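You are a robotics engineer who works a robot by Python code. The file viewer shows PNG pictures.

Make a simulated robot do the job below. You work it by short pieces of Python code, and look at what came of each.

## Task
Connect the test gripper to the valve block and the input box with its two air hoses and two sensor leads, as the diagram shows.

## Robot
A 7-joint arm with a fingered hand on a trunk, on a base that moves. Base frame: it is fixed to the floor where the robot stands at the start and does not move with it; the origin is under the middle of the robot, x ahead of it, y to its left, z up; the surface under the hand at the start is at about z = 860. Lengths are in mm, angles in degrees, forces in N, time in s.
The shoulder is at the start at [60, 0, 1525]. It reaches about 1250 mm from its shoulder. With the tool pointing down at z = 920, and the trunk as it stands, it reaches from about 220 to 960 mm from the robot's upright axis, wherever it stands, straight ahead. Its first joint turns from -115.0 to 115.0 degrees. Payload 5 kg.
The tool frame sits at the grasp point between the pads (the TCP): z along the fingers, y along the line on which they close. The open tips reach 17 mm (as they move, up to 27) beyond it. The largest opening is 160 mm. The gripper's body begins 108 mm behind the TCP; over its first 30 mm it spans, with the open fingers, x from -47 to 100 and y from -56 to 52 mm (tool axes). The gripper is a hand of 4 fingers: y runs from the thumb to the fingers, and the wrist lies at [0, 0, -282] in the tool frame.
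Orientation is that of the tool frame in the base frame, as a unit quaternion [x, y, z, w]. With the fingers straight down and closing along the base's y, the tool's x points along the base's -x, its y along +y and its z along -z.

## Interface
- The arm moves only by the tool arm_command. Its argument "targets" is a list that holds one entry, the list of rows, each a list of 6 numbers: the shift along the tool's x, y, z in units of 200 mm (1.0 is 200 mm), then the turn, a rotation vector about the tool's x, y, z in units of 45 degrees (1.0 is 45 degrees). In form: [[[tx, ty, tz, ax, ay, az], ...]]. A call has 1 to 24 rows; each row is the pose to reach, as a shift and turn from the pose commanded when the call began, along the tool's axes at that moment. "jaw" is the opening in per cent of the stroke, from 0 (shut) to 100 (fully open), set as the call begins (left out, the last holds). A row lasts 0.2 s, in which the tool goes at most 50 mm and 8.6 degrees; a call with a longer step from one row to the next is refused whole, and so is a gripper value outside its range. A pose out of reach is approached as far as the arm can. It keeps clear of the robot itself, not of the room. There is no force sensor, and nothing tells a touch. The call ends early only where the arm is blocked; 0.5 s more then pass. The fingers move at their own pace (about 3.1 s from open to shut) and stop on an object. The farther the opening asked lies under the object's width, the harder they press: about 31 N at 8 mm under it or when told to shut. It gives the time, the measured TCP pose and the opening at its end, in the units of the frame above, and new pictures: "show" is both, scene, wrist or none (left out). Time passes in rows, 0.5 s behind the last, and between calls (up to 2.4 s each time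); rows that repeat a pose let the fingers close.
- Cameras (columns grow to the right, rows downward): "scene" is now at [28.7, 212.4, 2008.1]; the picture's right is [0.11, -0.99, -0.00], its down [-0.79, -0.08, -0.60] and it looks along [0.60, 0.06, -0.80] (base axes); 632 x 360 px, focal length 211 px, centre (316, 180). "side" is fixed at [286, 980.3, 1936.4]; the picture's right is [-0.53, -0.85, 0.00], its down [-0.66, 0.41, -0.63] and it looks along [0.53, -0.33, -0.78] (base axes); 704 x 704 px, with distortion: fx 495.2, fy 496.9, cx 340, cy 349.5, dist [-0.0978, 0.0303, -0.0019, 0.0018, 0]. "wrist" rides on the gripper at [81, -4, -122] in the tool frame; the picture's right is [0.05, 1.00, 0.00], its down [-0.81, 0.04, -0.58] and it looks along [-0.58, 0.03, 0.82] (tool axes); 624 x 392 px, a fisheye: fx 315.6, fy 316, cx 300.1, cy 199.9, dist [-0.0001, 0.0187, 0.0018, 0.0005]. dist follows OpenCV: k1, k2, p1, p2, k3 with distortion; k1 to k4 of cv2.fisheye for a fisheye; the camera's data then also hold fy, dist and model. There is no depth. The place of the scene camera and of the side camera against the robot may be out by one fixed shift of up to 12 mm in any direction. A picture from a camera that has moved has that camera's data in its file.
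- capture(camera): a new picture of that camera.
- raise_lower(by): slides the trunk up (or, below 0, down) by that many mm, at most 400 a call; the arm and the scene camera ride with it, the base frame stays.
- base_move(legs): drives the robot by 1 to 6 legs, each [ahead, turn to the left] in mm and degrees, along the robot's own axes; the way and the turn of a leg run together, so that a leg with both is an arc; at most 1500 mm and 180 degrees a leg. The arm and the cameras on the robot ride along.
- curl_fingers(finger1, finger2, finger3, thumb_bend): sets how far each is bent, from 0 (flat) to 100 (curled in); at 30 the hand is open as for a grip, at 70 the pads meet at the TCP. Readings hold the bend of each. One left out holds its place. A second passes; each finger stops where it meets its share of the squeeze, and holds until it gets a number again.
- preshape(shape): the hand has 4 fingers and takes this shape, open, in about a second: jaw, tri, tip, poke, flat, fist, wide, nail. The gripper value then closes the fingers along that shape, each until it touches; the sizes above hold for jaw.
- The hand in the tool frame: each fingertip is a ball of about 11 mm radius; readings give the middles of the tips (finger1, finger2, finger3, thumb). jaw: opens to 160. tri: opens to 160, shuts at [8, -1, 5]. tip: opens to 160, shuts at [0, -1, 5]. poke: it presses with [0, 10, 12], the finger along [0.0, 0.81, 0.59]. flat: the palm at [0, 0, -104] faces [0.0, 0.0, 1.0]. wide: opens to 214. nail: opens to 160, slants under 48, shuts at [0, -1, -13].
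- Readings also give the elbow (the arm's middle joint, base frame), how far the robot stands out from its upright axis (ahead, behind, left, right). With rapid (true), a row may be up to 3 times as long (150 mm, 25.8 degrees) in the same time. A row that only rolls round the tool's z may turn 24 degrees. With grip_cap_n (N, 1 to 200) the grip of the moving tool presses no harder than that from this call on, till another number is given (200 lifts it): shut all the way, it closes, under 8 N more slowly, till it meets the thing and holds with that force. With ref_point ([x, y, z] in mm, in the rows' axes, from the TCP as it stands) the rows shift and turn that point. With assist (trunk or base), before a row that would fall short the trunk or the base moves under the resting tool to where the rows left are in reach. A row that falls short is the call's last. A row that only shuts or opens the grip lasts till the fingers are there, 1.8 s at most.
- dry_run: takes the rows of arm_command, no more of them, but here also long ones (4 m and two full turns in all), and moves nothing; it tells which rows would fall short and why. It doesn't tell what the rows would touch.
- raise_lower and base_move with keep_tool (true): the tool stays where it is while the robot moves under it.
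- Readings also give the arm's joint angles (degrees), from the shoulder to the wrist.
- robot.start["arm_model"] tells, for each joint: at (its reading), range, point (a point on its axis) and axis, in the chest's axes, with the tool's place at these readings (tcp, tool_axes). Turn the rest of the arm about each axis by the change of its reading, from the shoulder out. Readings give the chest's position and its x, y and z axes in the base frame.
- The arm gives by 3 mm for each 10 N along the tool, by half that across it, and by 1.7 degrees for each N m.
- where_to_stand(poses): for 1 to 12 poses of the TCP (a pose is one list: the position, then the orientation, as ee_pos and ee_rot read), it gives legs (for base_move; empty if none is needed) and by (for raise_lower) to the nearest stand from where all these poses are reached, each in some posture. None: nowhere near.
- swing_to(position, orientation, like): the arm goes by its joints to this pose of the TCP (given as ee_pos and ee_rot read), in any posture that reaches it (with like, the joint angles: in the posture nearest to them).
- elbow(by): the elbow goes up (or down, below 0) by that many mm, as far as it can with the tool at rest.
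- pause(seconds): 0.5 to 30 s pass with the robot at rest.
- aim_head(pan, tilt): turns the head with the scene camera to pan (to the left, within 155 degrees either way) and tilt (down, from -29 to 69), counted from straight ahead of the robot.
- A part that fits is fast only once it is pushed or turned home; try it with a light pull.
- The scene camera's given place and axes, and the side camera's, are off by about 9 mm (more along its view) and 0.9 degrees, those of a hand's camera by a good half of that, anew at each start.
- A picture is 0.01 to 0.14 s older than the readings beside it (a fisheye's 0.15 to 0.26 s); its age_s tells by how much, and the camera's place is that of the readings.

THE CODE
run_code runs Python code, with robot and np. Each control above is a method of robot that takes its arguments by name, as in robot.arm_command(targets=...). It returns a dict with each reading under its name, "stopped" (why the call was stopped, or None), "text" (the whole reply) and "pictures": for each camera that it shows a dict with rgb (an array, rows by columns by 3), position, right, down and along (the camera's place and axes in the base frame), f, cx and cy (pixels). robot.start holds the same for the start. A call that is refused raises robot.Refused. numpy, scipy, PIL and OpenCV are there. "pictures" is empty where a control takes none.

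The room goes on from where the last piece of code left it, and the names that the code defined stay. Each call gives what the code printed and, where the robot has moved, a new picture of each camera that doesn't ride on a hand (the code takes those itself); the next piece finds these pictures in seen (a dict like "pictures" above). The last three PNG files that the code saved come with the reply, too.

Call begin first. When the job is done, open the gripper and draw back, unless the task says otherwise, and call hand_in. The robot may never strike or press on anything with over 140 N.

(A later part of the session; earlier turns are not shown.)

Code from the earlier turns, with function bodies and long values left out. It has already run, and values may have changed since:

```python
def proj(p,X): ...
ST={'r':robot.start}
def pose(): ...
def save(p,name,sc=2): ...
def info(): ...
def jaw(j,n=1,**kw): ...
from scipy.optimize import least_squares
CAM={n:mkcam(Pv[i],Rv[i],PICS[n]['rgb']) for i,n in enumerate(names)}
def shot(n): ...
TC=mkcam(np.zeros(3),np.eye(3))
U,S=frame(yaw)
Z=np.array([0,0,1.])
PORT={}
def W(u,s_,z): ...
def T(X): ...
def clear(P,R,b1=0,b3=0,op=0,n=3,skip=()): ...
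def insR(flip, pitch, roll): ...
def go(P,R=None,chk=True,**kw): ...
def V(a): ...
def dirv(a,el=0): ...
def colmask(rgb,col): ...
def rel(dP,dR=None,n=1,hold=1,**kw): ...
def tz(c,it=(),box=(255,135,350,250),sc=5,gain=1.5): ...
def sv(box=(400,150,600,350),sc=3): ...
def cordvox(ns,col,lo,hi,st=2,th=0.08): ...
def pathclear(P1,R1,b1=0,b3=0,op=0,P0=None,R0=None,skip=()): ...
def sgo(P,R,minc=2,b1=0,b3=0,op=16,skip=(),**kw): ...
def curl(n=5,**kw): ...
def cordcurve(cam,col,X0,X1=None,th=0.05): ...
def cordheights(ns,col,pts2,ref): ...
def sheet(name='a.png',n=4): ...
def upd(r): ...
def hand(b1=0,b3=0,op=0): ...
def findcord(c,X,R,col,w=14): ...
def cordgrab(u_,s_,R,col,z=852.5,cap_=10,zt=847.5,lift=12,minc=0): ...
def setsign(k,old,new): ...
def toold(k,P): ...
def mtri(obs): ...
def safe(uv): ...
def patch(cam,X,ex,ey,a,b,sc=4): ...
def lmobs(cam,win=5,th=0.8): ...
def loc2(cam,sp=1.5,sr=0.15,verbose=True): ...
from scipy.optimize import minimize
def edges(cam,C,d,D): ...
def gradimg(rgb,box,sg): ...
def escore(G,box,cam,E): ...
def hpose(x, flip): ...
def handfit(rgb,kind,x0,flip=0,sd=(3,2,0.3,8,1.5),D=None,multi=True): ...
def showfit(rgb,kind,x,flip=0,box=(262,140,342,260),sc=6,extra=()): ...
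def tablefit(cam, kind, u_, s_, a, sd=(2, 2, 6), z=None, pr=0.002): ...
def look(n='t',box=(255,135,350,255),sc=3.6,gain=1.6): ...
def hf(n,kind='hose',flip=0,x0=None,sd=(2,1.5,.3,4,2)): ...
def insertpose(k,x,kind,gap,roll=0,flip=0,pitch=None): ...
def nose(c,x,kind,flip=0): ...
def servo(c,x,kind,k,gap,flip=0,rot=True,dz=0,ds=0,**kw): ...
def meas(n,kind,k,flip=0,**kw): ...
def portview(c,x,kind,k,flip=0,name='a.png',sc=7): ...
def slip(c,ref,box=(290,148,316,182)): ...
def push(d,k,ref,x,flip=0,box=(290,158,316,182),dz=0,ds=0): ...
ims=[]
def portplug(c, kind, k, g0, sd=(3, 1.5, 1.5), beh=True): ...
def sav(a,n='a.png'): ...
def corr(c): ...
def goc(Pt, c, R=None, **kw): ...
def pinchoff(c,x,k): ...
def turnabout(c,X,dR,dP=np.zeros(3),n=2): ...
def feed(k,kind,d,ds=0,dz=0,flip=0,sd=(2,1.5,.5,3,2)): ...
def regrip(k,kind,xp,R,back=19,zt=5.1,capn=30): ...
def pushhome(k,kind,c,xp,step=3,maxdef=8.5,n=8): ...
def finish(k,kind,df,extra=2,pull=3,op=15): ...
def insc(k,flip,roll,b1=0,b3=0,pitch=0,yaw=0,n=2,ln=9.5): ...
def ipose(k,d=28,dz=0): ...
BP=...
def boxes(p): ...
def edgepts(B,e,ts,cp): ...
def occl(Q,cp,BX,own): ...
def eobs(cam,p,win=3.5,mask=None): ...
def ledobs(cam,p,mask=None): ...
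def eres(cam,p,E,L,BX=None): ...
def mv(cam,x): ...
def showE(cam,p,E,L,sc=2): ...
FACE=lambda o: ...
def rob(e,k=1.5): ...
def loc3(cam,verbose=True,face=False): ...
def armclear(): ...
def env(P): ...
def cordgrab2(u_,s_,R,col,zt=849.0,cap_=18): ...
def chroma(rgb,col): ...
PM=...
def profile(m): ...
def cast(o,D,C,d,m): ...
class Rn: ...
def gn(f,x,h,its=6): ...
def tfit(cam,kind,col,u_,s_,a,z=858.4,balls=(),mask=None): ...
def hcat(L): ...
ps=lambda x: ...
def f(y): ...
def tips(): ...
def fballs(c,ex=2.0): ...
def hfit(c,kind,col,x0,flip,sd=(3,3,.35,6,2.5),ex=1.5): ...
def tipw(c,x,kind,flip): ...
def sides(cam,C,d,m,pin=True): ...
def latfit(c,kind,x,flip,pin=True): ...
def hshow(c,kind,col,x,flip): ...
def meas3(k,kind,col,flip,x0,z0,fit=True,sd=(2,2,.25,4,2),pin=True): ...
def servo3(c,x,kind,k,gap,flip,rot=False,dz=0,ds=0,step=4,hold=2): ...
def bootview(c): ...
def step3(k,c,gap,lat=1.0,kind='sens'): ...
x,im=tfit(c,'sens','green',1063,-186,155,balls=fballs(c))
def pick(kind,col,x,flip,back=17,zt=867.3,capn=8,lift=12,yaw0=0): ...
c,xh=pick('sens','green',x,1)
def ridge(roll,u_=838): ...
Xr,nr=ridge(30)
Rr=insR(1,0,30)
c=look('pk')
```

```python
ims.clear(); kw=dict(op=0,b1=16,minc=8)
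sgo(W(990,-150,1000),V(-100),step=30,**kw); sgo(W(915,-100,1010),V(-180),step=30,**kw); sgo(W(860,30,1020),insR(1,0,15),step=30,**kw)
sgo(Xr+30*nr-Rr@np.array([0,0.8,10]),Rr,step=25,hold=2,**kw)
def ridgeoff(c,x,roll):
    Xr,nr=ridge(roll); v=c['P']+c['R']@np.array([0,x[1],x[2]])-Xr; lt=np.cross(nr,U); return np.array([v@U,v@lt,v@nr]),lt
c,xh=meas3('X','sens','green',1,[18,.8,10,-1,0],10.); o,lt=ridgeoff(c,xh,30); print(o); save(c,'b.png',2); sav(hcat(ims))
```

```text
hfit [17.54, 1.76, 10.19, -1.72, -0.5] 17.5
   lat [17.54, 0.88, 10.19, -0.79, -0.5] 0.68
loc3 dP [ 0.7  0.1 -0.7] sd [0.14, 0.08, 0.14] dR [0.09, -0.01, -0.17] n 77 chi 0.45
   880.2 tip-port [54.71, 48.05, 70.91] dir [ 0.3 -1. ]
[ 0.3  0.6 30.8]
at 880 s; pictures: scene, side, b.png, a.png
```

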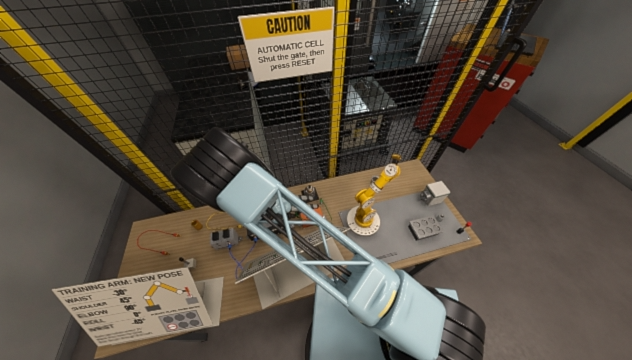

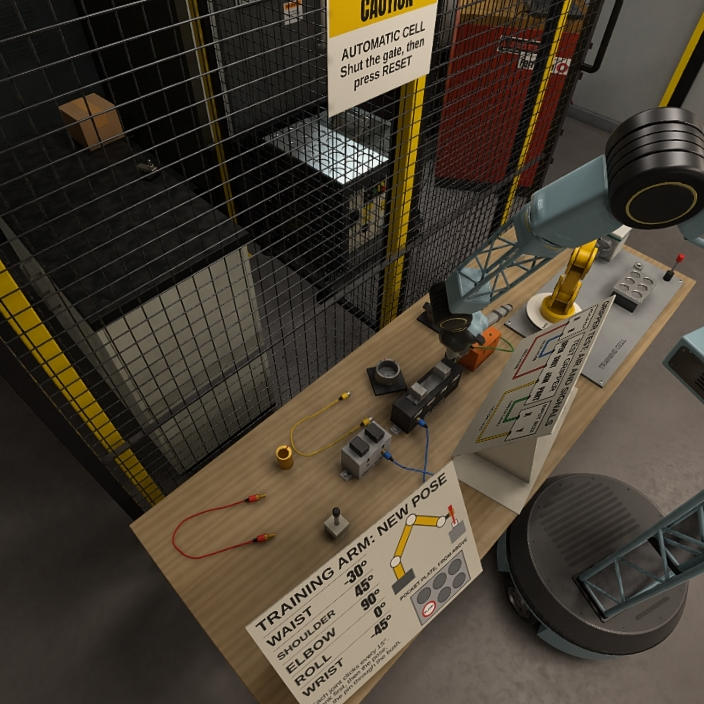

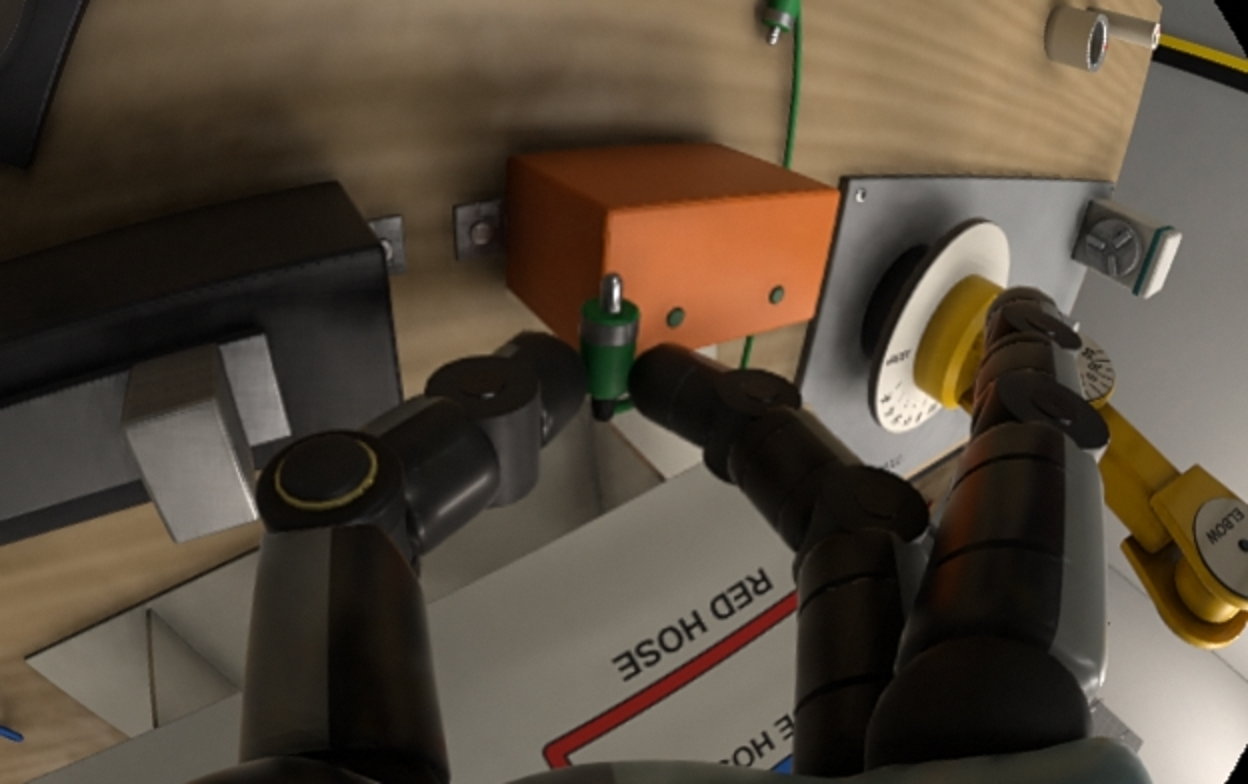

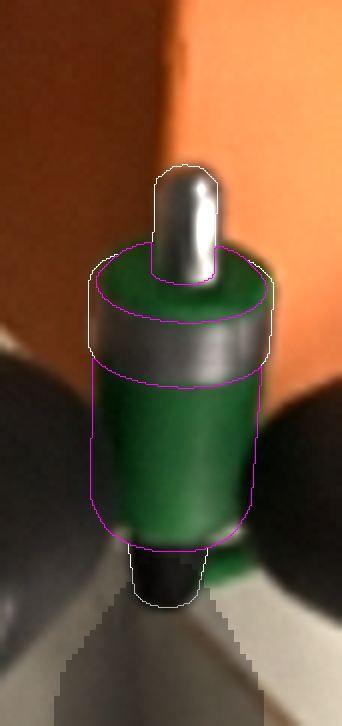

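```python
ims.clear()
def press(d,c,x,roll=30,lat=.7,col='green',kind='sens'):
    o,lt=ridgeoff(c,x,roll); rel(-d*ridge(roll)[1]-lat*o[1]*lt,n=max(2,int(d/8)),hold=1); c=loc3(look('m'),verbose=False)
    o,lt=ridgeoff(c,x,roll); zc=x[2]+o[2]
    x1,im=hfit(c,kind,col,[xh0[0],x[1],min(x[2],zc),x[3],x[4]],1,sd=(.15,2,3,4,2)); print('   lateral',o[1].round(2),'z_tool if touching',zc.round(2)); return c,x1
xh0=xh.copy()
c,xh=press(27,c,xh,lat=1)
for i in range(3): c,xh=press(3,c,xh)
sheet('a.png',4)
```

```text
m 881.2 [837.4  82.7 949.9] 115.2 [0.3, 15.2, 6.6] [0.6, -17.1, 5.5] [14.0, 67.0, 0.0, 69.0]
   hfit [17.46, 1.72, 10.8, -1.54, 0.61] 16.1
   lateral 0.27 z_tool if touching 18.29
m 882.2 [837.4  81.1 947.7] 115.2 [0.3, 15.2, 6.6] [0.6, -17.1, 5.5] [14.0, 67.0, 0.0, 69.0]
   hfit [17.42, 1.67, 11.02, -1.47, 0.31] 20.5
   lateral -0.11 z_tool if touching 12.42
m 883.2 [837.9  81.  946.9] 116.3 [0.3, 15.2, 6.6] [0.6, -17.1, 5.5] [13.0, 67.0, 0.0, 69.0]
   hfit [17.44, 2.24, 9.85, -1.85, 0.96] 23.2
   lateral 0.38 z_tool if touching 10.79
m 884.1 [837.6  78.7 943.7] 115.8 [-0.8, 16.7, 6.8] [0.6, -17.1, 5.5] [13.0, 67.0, 0.0, 69.0]
   hfit [17.37, 2.81, 7.77, -1.82, 0.9] 29.3
   lateral -1.17 z_tool if touching 8.44
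at 884 s; pictures: scene, side, a.png
```

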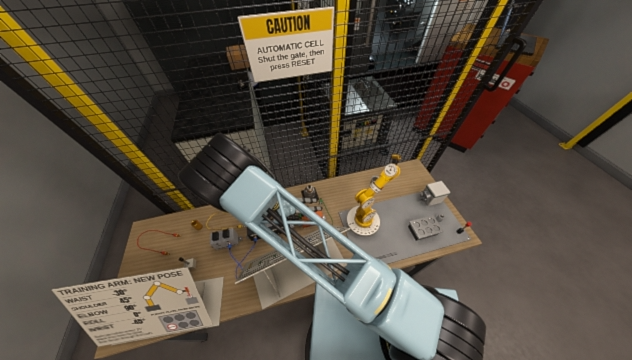

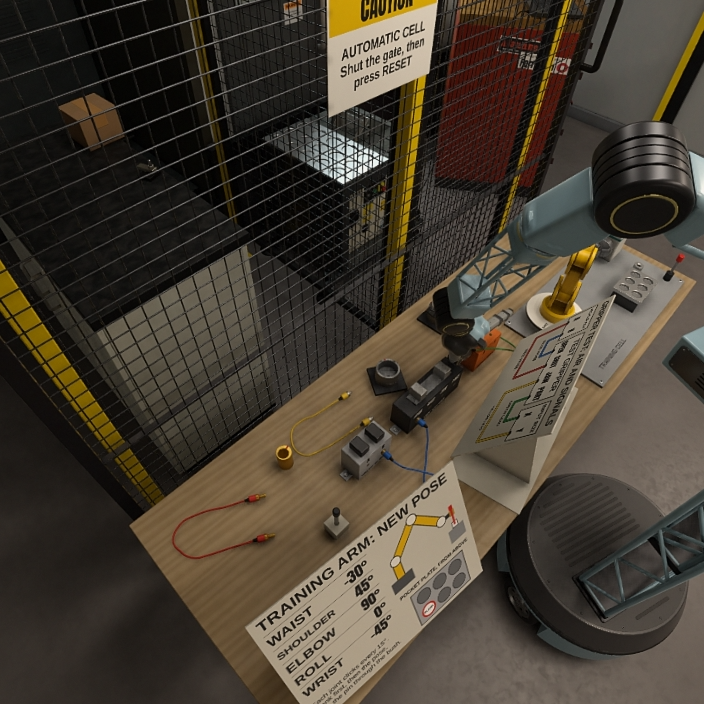

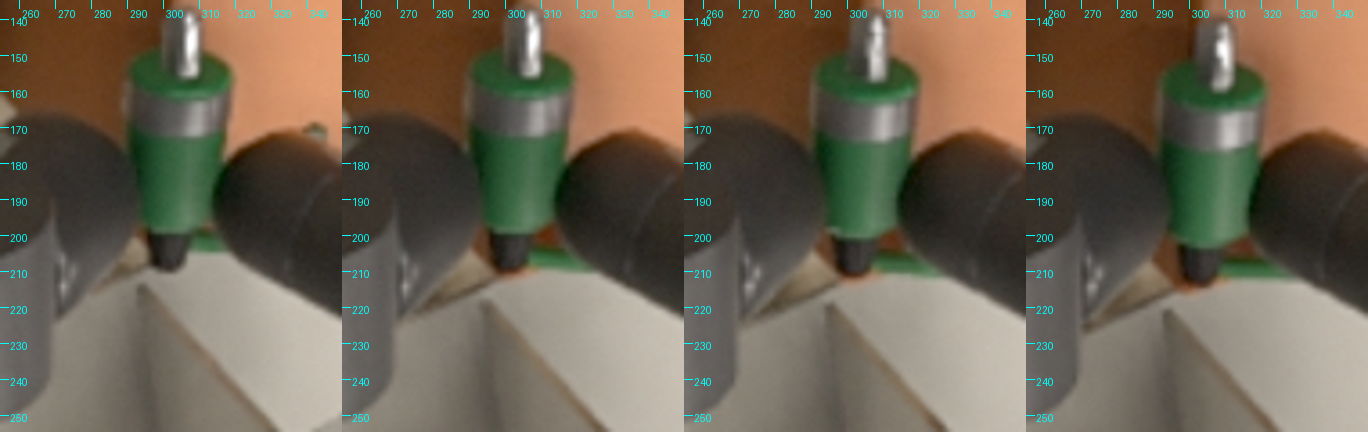

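```python
ims.clear()
for i in range(4):
    c,xh=press(2.5,c,xh)
    if xh[2]<3.6: break
sheet('a.png',len(ims))
```

```text
m 884.9 [837.5  76.6 941. ] 115.7 [0.4, 18.4, 7.0] [0.6, -17.1, 5.5] [13.0, 66.0, 0.0, 69.0]
   hfit [17.46, 3.32, 5.66, 0.72, 1.21] 57.7
   lateral -1.95 z_tool if touching 5.5
m 885.7 [837.5  78.1 938.1] 115.8 [0.4, 18.4, 7.0] [0.6, -17.1, 5.5] [13.0, 66.0, 0.0, 69.0]
   hfit [17.41, 2.89, 2.03, 1.39, 2.41] 70.3
   lateral 0.41 z_tool if touching 2.5
at 886 s; pictures: scene, side, a.png
```

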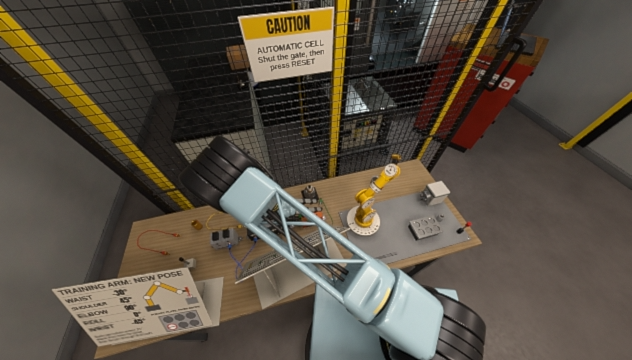

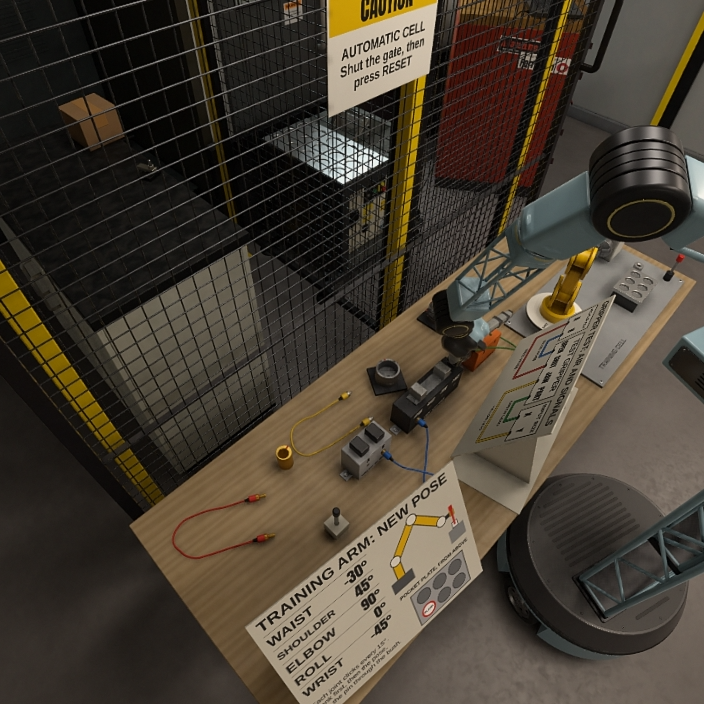

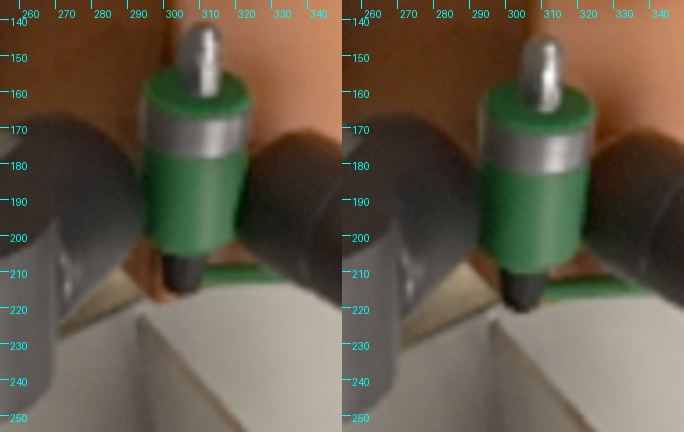

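```python
ims.clear()
rel(1.5*nr,n=1); jaw(0,1,grip_cap_n=30); upd(robot.curl_fingers(finger1=0,finger3=0)); look('m'); rel(25*nr,n=3); 
def meas4(k,kind,col,x0,xfix,flip=1,pin=True):
    c=shot('m'); x=np.array(x0); x[0]=xfix; x,im=hfit(c,kind,col,x,flip,sd=(.1,3,2,4,1.5)); x=latfit(c,kind,x,flip,pin); ims.append(hshow(c,kind,col,x,flip))
    c=loc3(c); tp,dw=tipw(c,x,kind,flip); print('  ',ST['r']['time'],ST['r']['bend'],'tip-port',T(tp-PORT[k]).round(2).tolist(),'dir',np.degrees(T(dw)[1:]).round(1)); return c,x
xh[1]=0; c,xh=meas4('X','sens','green',xh,17.15); sav(hcat(ims))
```

```text
m 887.8 [837.7  78.5 938.3] 129.0 [0.8, 17.1, 5.4] [0.0, -13.3, 3.3] [0.0, 67.0, 0.0, 69.0]
   hfit [17.17, 5.73, -2.0, -2.77, -3.83] 57.8
   lat [17.17, 5.16, -2.0, -3.75, -3.83] 0.59
loc3 dP [ 1.5 -1.8 -3.1] sd [0.12, 0.06, 0.11] dR [0.06, -0.03, -0.17] n 64 chi 0.6
   888.8 [0.0, 67.0, 0.0, 69.0] tip-port [53.98, 45.0, 65.75] dir [ 1.3 -5.3]
at 889 s; pictures: scene, side, a.png
```

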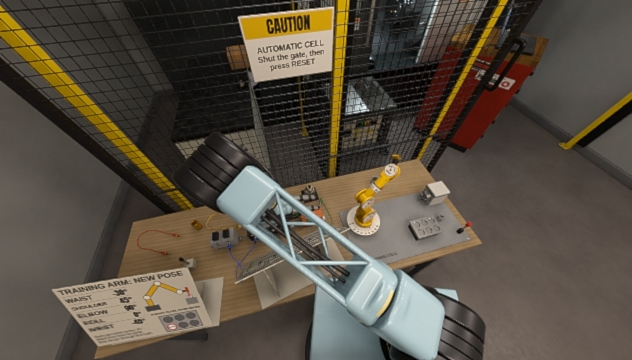

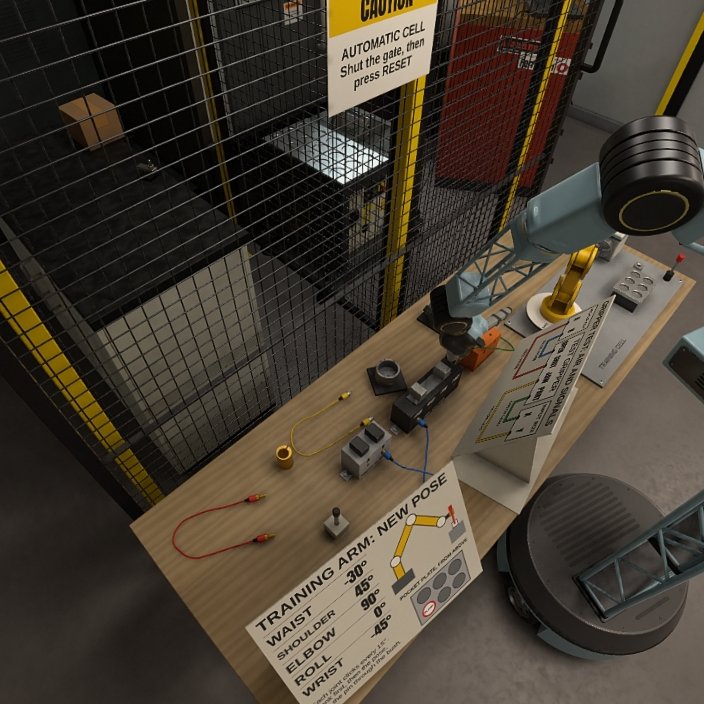

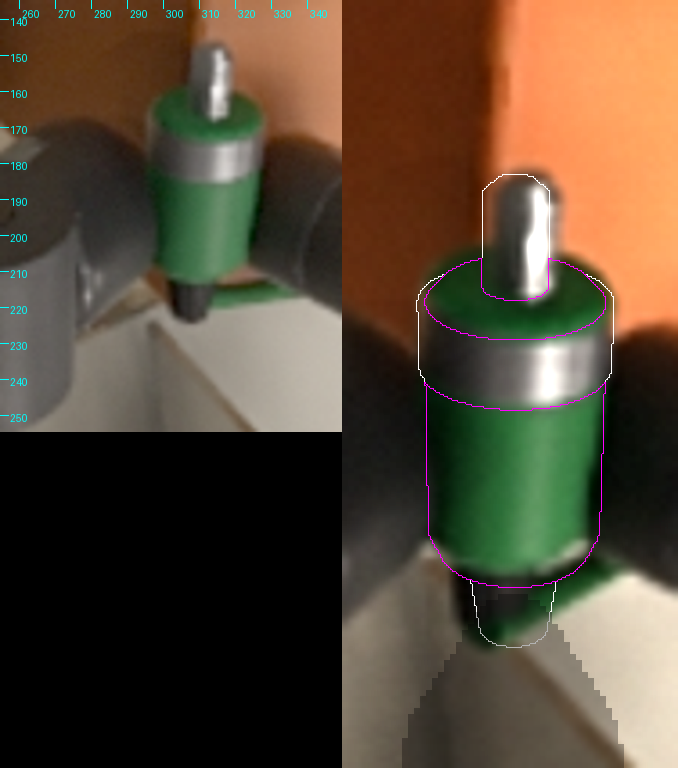

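```python
ims.clear()
def latfit(c,kind,x,flip,pin=True,wy=1.5,wa=7):
    box=np.array([250,110,360,270]); G=gradimg(c['rgb'],box,.6)
    f=lambda q:-escore(G,box,TC,sides(TC,*hpose([x[0],q[0],x[2],q[1],x[4]],flip),PM[kind],pin))
    q=min([np.array([x[1]+a,x[3]+b]) for a in np.arange(-wy,wy+.01,.2) for b in np.arange(-wa,wa+.1,.6)],key=f)
    r=minimize(f,q,method='Nelder-Mead',options=dict(initial_simplex=np.vstack([q,q+[.1,0],q+[0,.3]]),xatol=.01,fatol=1e-5)); x=x.copy(); x[1],x[3]=r.x
    print('   lat',x.round(2).tolist(),round(-r.fun,2)); return x
cprev=CAM['m']; upd(robot.pause(seconds=1.5))
c,xh=meas4('X','sens','green',[17.15,4.3,0,4,0],17.15); ims.append(tz(cprev,box=(280,135,340,235),sc=7)); ims.append(tz(c,box=(280,135,340,235),sc=7)); sav(hcat(ims)); print(ST['r']['fingertips'])
```

```text
hfit [17.17, 5.48, -1.7, -2.36, -3.18] 24.6
   lat [17.17, 3.99, -1.7, -0.53, -3.18] 0.65
loc3 dP [ 1.3  0.5 -0.7] sd [0.12, 0.06, 0.11] dR [0.09, -0.06, -0.15] n 69 chi 0.54
   890.3 [0.0, 67.0, 0.0, 69.0] tip-port [53.59, 46.87, 68.33] dir [-1.1 -3.2]
[[29.6, 126.4, -17.0], [0.8, 17.1, 5.4], [-30.1, 126.5, -16.7], [0.0, -13.3, 3.3]]
at 890 s; pictures: scene, side, a.png
```

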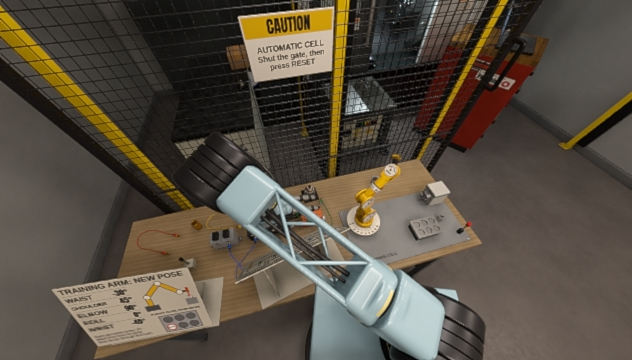

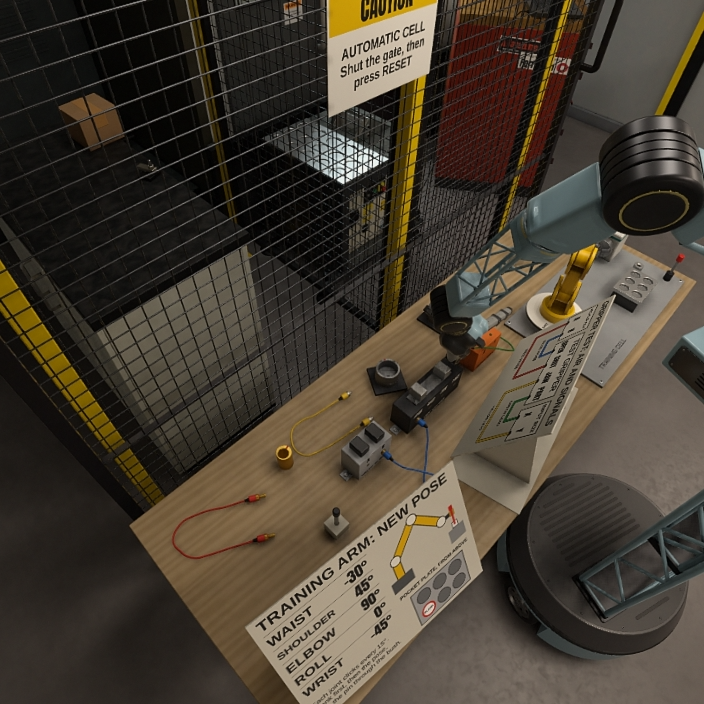

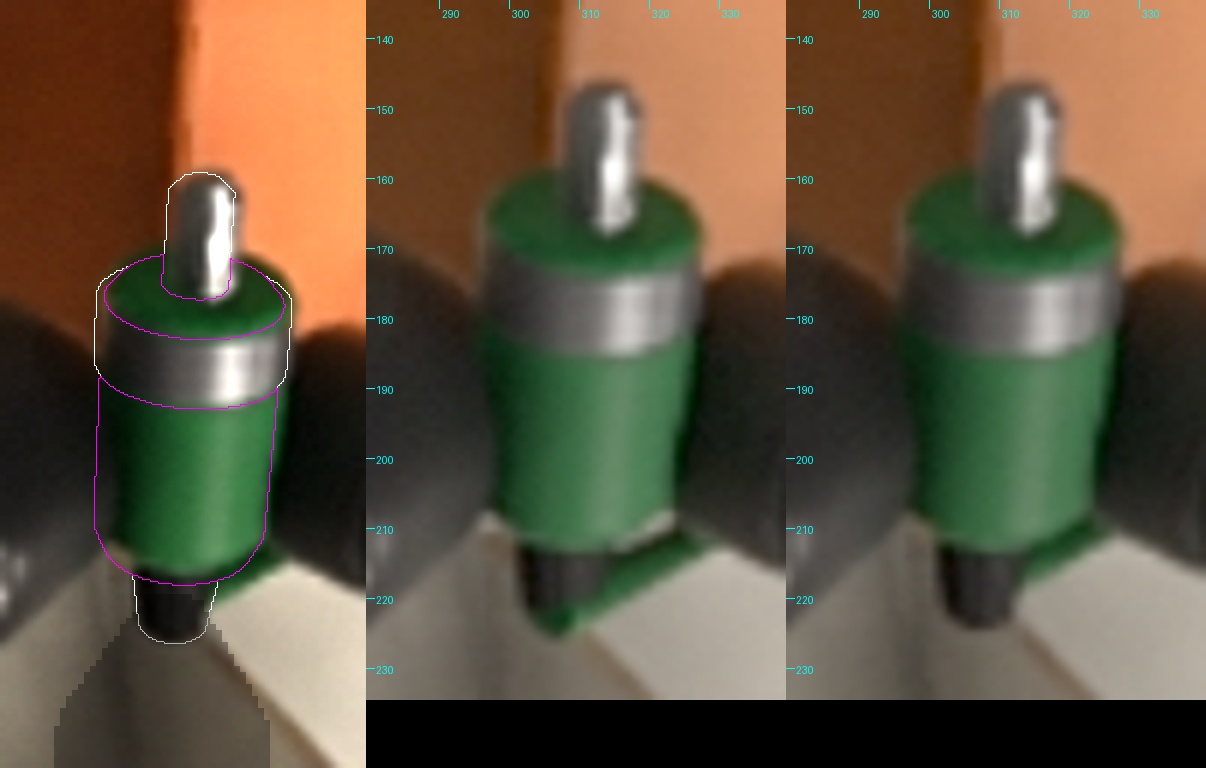

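```python
ims.clear()
def latman(x,pts,flip=1):
    def f(q):
        C,d=hpose([x[0],q[0],x[2],q[1],x[4]],flip); return [proj(TC,C-l*d)[0]-col for l,col in pts]
    r=least_squares(f,[x[1],x[3]]); x=np.array(x,float); x[1],x[3]=r.x; print('   man',x.round(2).tolist(),r.fun.round(2)); return x
xh=latman([17.15,4,0.3,0,-1],[(-7,313.3),(-.3,311.8),(30,307.0)])
tp,dw=tipw(c,xh,'sens',1); dR=np.degrees(np.cross(dw,U)); o,lt=ridgeoff(c,xh,30); print(o,dR)
rel(-(o[2]-4)*nr-o[1]*lt,dR,n=4,hold=1); c=loc3(look('m'),verbose=False)
for d in (3,2,1.5):
    o,lt=ridgeoff(c,xh,30); rel(-d*nr-.7*o[1]*lt,n=2,hold=1); c=loc3(look('m'),verbose=False); o,lt=ridgeoff(c,xh,30); print('  lateral',o[1].round(2),'z if touching',(xh[2]+o[2]).round(2))
cR=c; rel(25*nr,n=3); c=loc3(look('m'),verbose=False); sheet('a.png',5); sav(hcat([tz(q,box=(280,135,340,235),sc=7) for q in (cR,c)]),'b.png')
```

```text
man [17.15, 4.1, 0.3, 0.75, -1.0] [-0.1  0.2 -0. ]
[-0.4  0.9 27.2] [ 0.1 -0.7  1.1]
m 891.7 [837.8  78.7 939.9] 129.1 [0.8, 17.1, 5.4] [0.0, -13.3, 3.3] [0.0, 67.0, 0.0, 69.0]
m 892.4 [836.8  78.1 938.3] 129.1 [0.8, 17.1, 5.4] [0.0, -13.3, 3.3] [0.0, 67.0, 0.0, 69.0]
  lateral -0.48 z if touching 2.52
m 893.1 [837.3  77.3 938.6] 129.1 [0.8, 17.1, 5.4] [0.0, -13.3, 3.3] [0.0, 67.0, 0.0, 69.0]
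  lateral -0.57 z if touching 2.35
m 894.2 [837.7  78.  938.1] 128.4 [-0.1, 17.7, 6.3] [-0.2, -11.3, 2.3] [0.0, 67.0, 0.0, 69.0]
  lateral -0.73 z if touching 1.92
m 895.4 [837.4  89.4 954.7] 128.1 [-0.1, 17.7, 6.3] [-0.2, -11.3, 2.3] [0.0, 67.0, 0.0, 69.0]
at 895 s; pictures: scene, side, a.png, b.png
```

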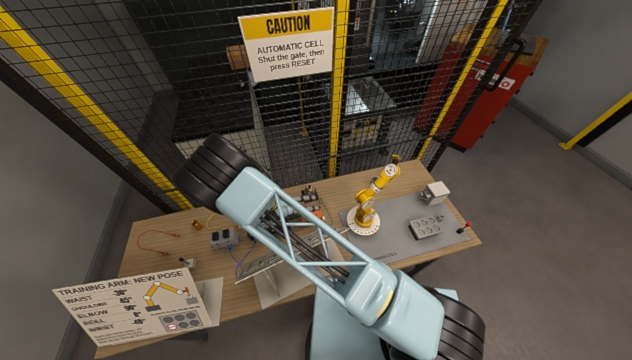

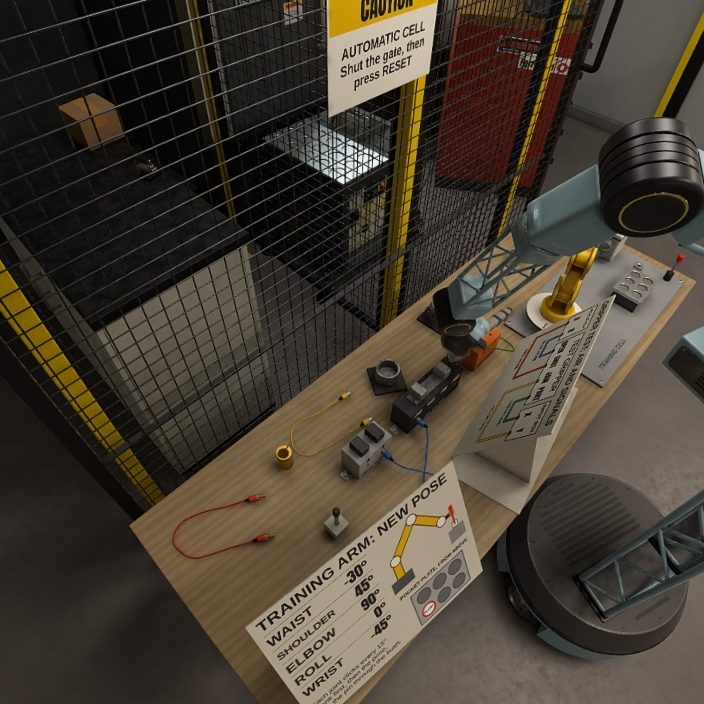

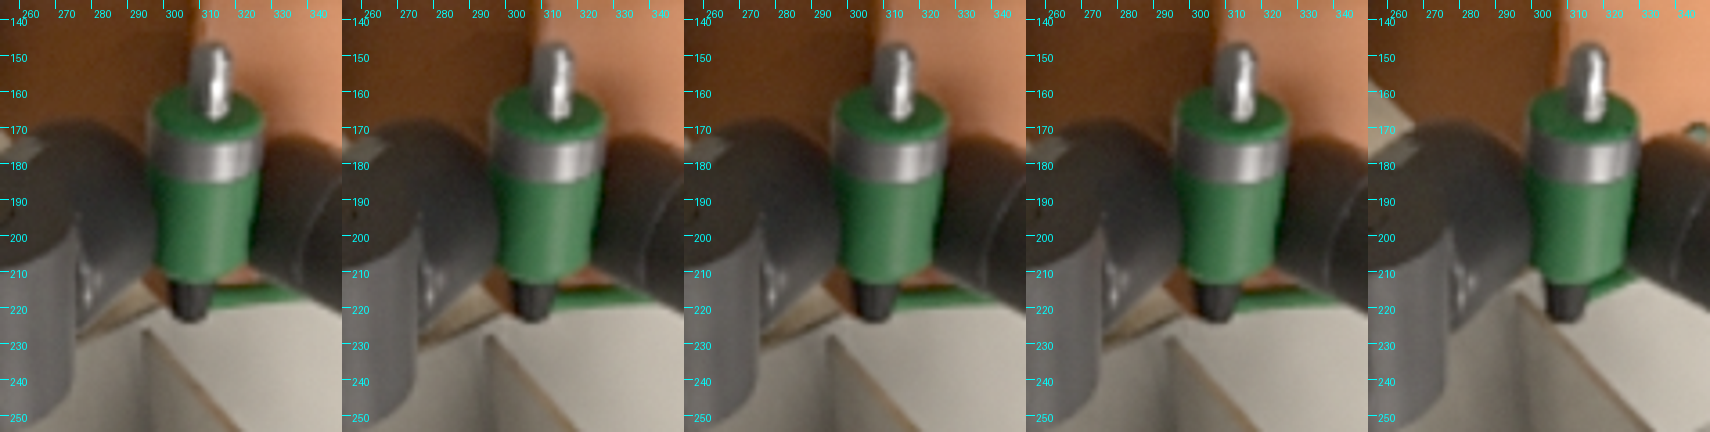

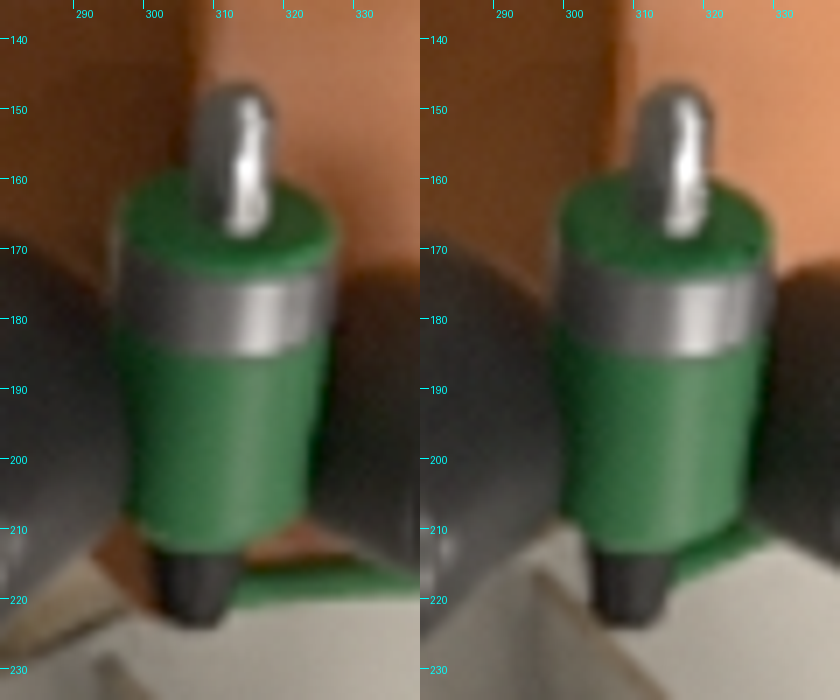

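```python
ims.clear()
xh=latman([17.15,5,0.2,0.7,-1],[(-7,315.8),(-.3,314.3),(30,309.4)]); refG=c
for roll in (36,38,40):
    P,R=insertpose('X',xh,'sens',3,roll=roll,flip=1); P2,_=insertpose('X',xh,'sens',-9,roll=roll,flip=1); print(roll,T(P),clear(P,R,0,0,0,3),clear(P2,R,0,0,0,3))
```

```text
man [17.15, 5.33, 0.2, 0.59, -1.0] [-0.1  0.1 -0. ]
36 [780.9  47.  889.7] [(6.8, 'sign', 'f3'), (15.3, 'jaws', 'palm'), (16.4, 'grip', 'th')] [(4.6, 'grip', 'th'), (5.7, 'inbox', 'th'), (11.2, 'jaws', 'palm')]
38 [780.9  46.9 889.6] [(8.9, 'sign', 'f3'), (10.7, 'jaws', 'palm'), (15.6, 'grip', 'palm')] [(4.2, 'grip', 'th'), (5.7, 'inbox', 'th'), (5.9, 'jaws', 'palm')]
40 [780.9  46.8 889.4] [(6.4, 'jaws', 'palm'), (10.8, 'sign', 'f3'), (11.8, 'grip', 'palm')] [(0.7, 'jaws', 'palm'), (4.1, 'grip', 'th'), (5.7, 'inbox', 'th')]
at 895 s; pictures: none, as the robot has not moved
```

```python
ims.clear(); kw=dict(op=0,minc=4)
P,R=insertpose('X',xh,'sens',4.5,roll=37,flip=1)
sgo(P+72*Z+12*S,R,step=20,**kw); sgo(P+45*Z,R,step=15,hold=2,**kw)
c=loc3(shot('m')); ims.append(tz(c,box=(280,135,340,235),sc=7)); print(slip(c,refG,(300,160,328,200))); print(T(tipw(c,xh,'sens',1)[0]-PORT['X']))
servo3(c,xh,'sens','X',4.5,1,rot=True,step=10); c=loc3(shot('m')); tp,dw=tipw(c,xh,'sens',1); print(T(tp-PORT['X']),np.degrees(T(dw)[1:])); ims.append(tz(c,box=(280,135,340,235),sc=7))
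servo3(c,xh,'sens','X',2,1); c=loc3(shot('m')); tp,dw=tipw(c,xh,'sens',1); print(T(tp-PORT['X']),np.degrees(T(dw)[1:])); ims.append(tz(c,box=(280,135,340,235),sc=7)); sav(hcat(ims))
```

```text
loc3 dP [ 0.6 -0.7 -0.5] sd [0.06, 0.11, 0.14] dR [-0.11, 0.22, -0.03] n 88 chi 0.57
(np.float64(0.5), np.float64(0.25), 0.94)
[-4.2  0.9 43. ]
loc3 dP [0.  0.5 0. ] sd [0.07, 0.06, 0.1] dR [-0.06, -0.01, -0.08] n 75 chi 0.39
[-4.6  0.4  1. ] [0.1 0.3]
loc3 dP [ 0.1 -0.5 -0.7] sd [0.05, 0.12, 0.09] dR [0.03, 0.25, -0.04] n 82 chi 0.5
[-1.4 -0.5 -1. ] [0.2 0.1]
at 901 s; pictures: scene, side, a.png
```

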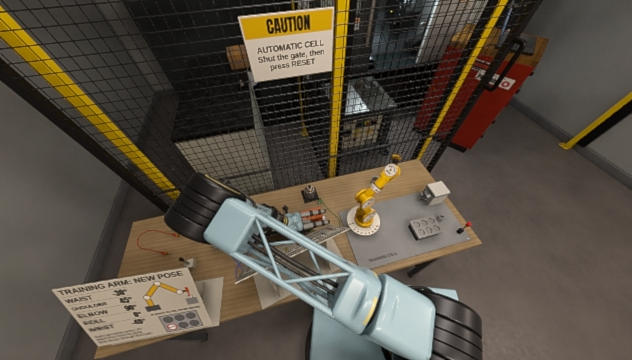

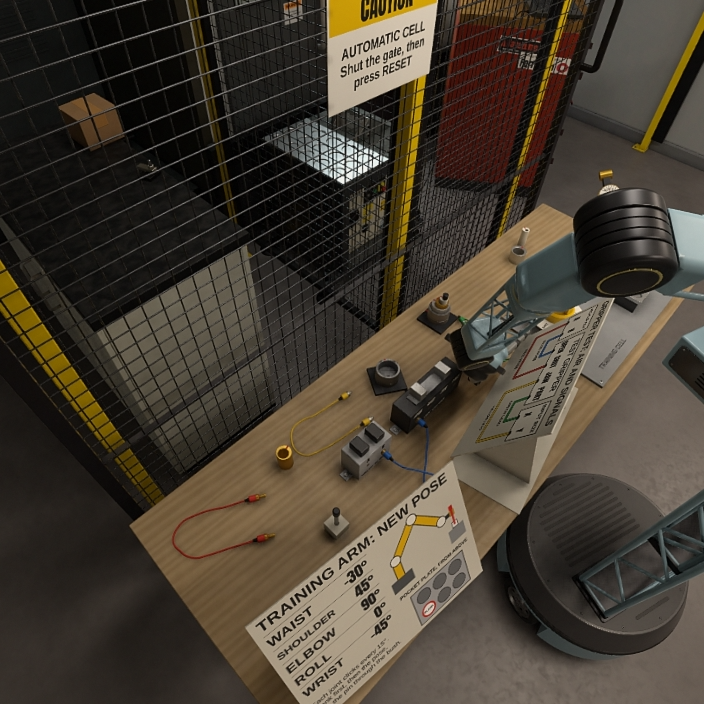

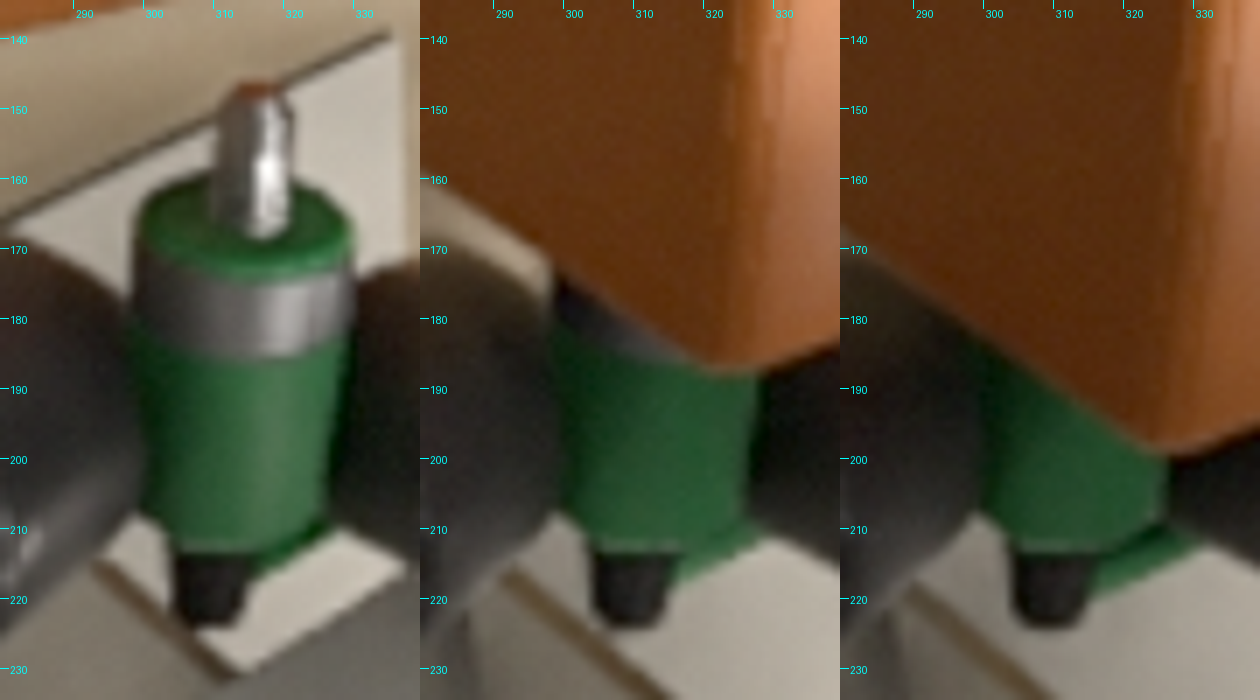

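```python
ims.clear()
def step3(k,c,d,lat=.7,kind='sens',ds=0,dz=0):
    tp,dw=tipw(c,xh,kind,1); e=T(tp-PORT[k]); rel(d*U-lat*((e[1]-ds)*S+(e[2]-dz)*Z),n=2,hold=1); c=loc3(shot('m'),verbose=False); tp,dw=tipw(c,xh,kind,1); CUM[0]+=d
    print('  ',ST['r']['time'],'cmd',round(CUM[0],1),'tip-port',T(tp-PORT[k]).round(2).tolist(),ST['r']['fingertips'][1],ST['r']['fingertips'][3]); ims.append(tz(c,box=(280,175,340,235),sc=5,gain=2)); return c
CUM=[T(tp-PORT['X'])[0]]
c=step3('X',c,0.8); c=step3('X',c,1.5); c=step3('X',c,2,lat=.5); sav(hcat(ims))
```

```text
901.5 cmd -0.6 tip-port [-1.43, -0.2, -0.29] [-0.1, 17.7, 6.3] [-0.2, -11.3, 2.3]
   902.2 cmd 0.9 tip-port [-0.25, 0.17, 0.35] [-0.1, 17.7, 6.3] [-0.2, -11.3, 2.3]
   903.1 cmd 2.9 tip-port [0.82, -0.73, 0.02] [-0.1, 17.7, 6.3] [-0.2, -11.3, 2.3]
at 903 s; pictures: scene, side, a.png
```

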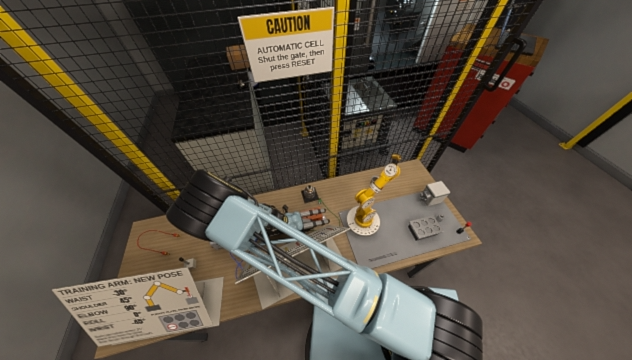

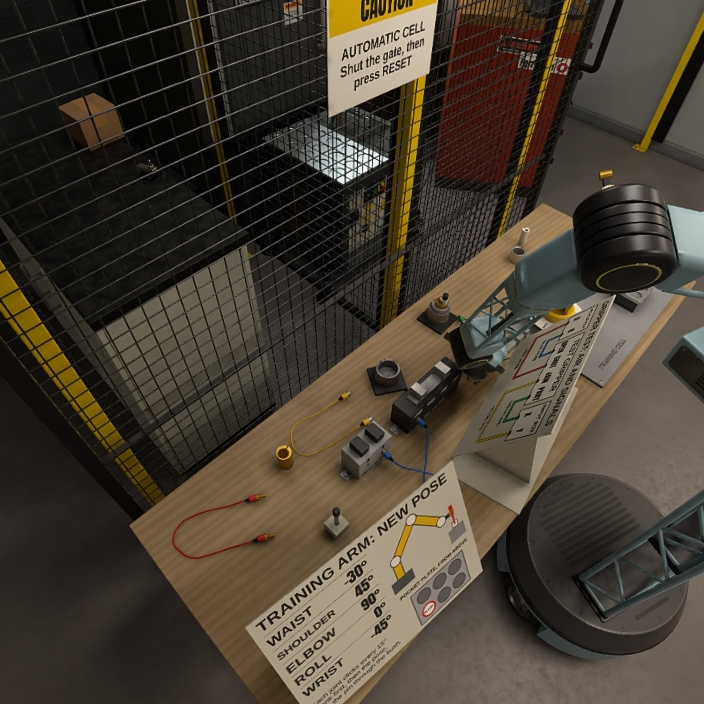

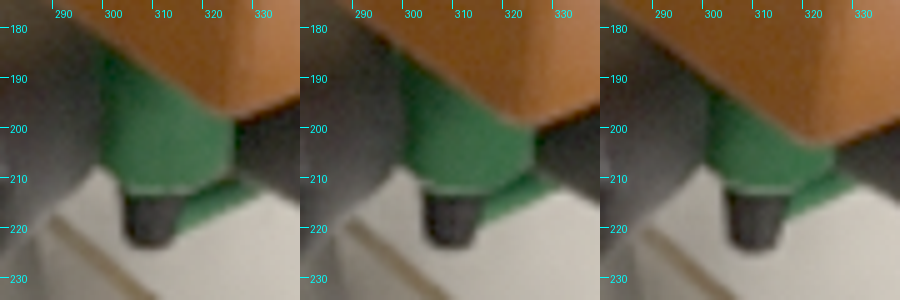

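```python
ims.clear()
c=step3('X',c,2,lat=.3); c=step3('X',c,2,lat=.3); sav(hcat(ims))
```

```text
903.8 cmd 4.9 tip-port [1.59, -0.99, -0.48] [-0.1, 17.7, 6.3] [-0.2, -11.3, 2.3]
   904.5 cmd 6.9 tip-port [2.62, -1.17, -0.39] [-0.1, 17.7, 6.3] [-0.2, -11.3, 2.3]
at 905 s; pictures: scene, side, a.png
```

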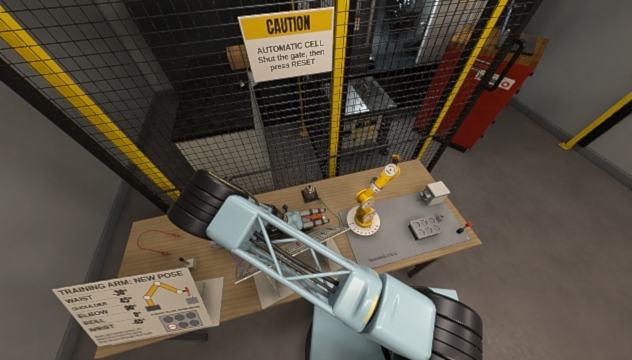

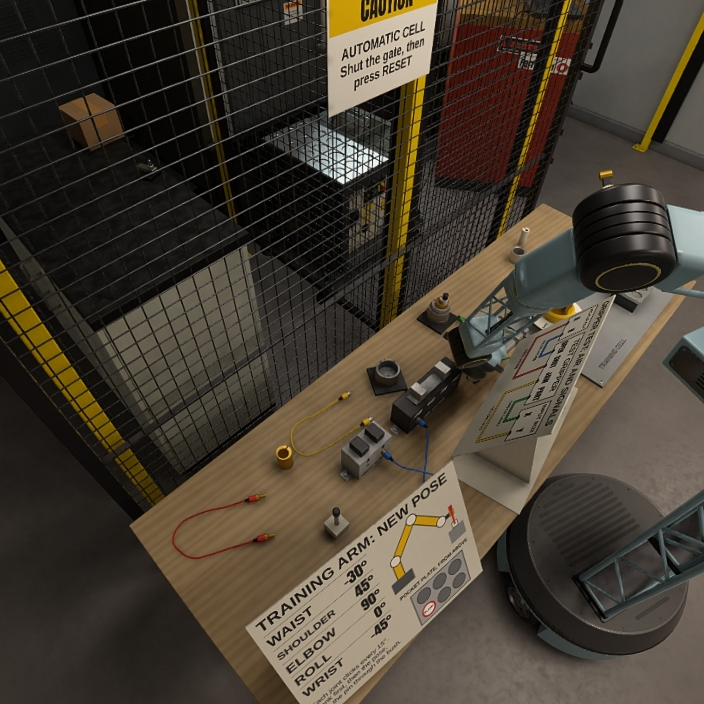

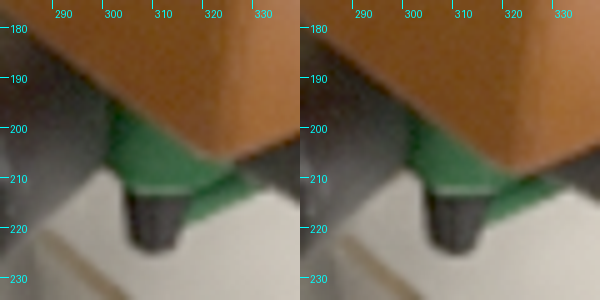

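```python
ims.clear()
for i in range(4):
    c=step3('X',c,2.5,lat=0); e=T(tipw(c,xh,'sens',1)[0]-PORT['X'])
    if CUM[0]-e[0]>7: break
sav(hcat(ims)); save(c,'b.png',2)
```

```text
905.2 cmd 9.4 tip-port [3.68, -1.55, -0.62] [-0.1, 17.7, 6.3] [-0.2, -11.3, 2.3]
   906.0 cmd 11.9 tip-port [6.02, -1.46, -0.84] [-0.1, 17.7, 6.3] [-0.2, -11.3, 2.3]
   906.6 cmd 14.4 tip-port [8.29, -2.06, -1.22] [-0.1, 17.7, 6.3] [-0.2, -11.3, 2.3]
   907.3 cmd 16.9 tip-port [8.68, -2.22, -1.59] [-0.1, 17.7, 6.3] [-0.2, -11.3, 2.3]
at 907 s; pictures: scene, side, a.png, b.png
```

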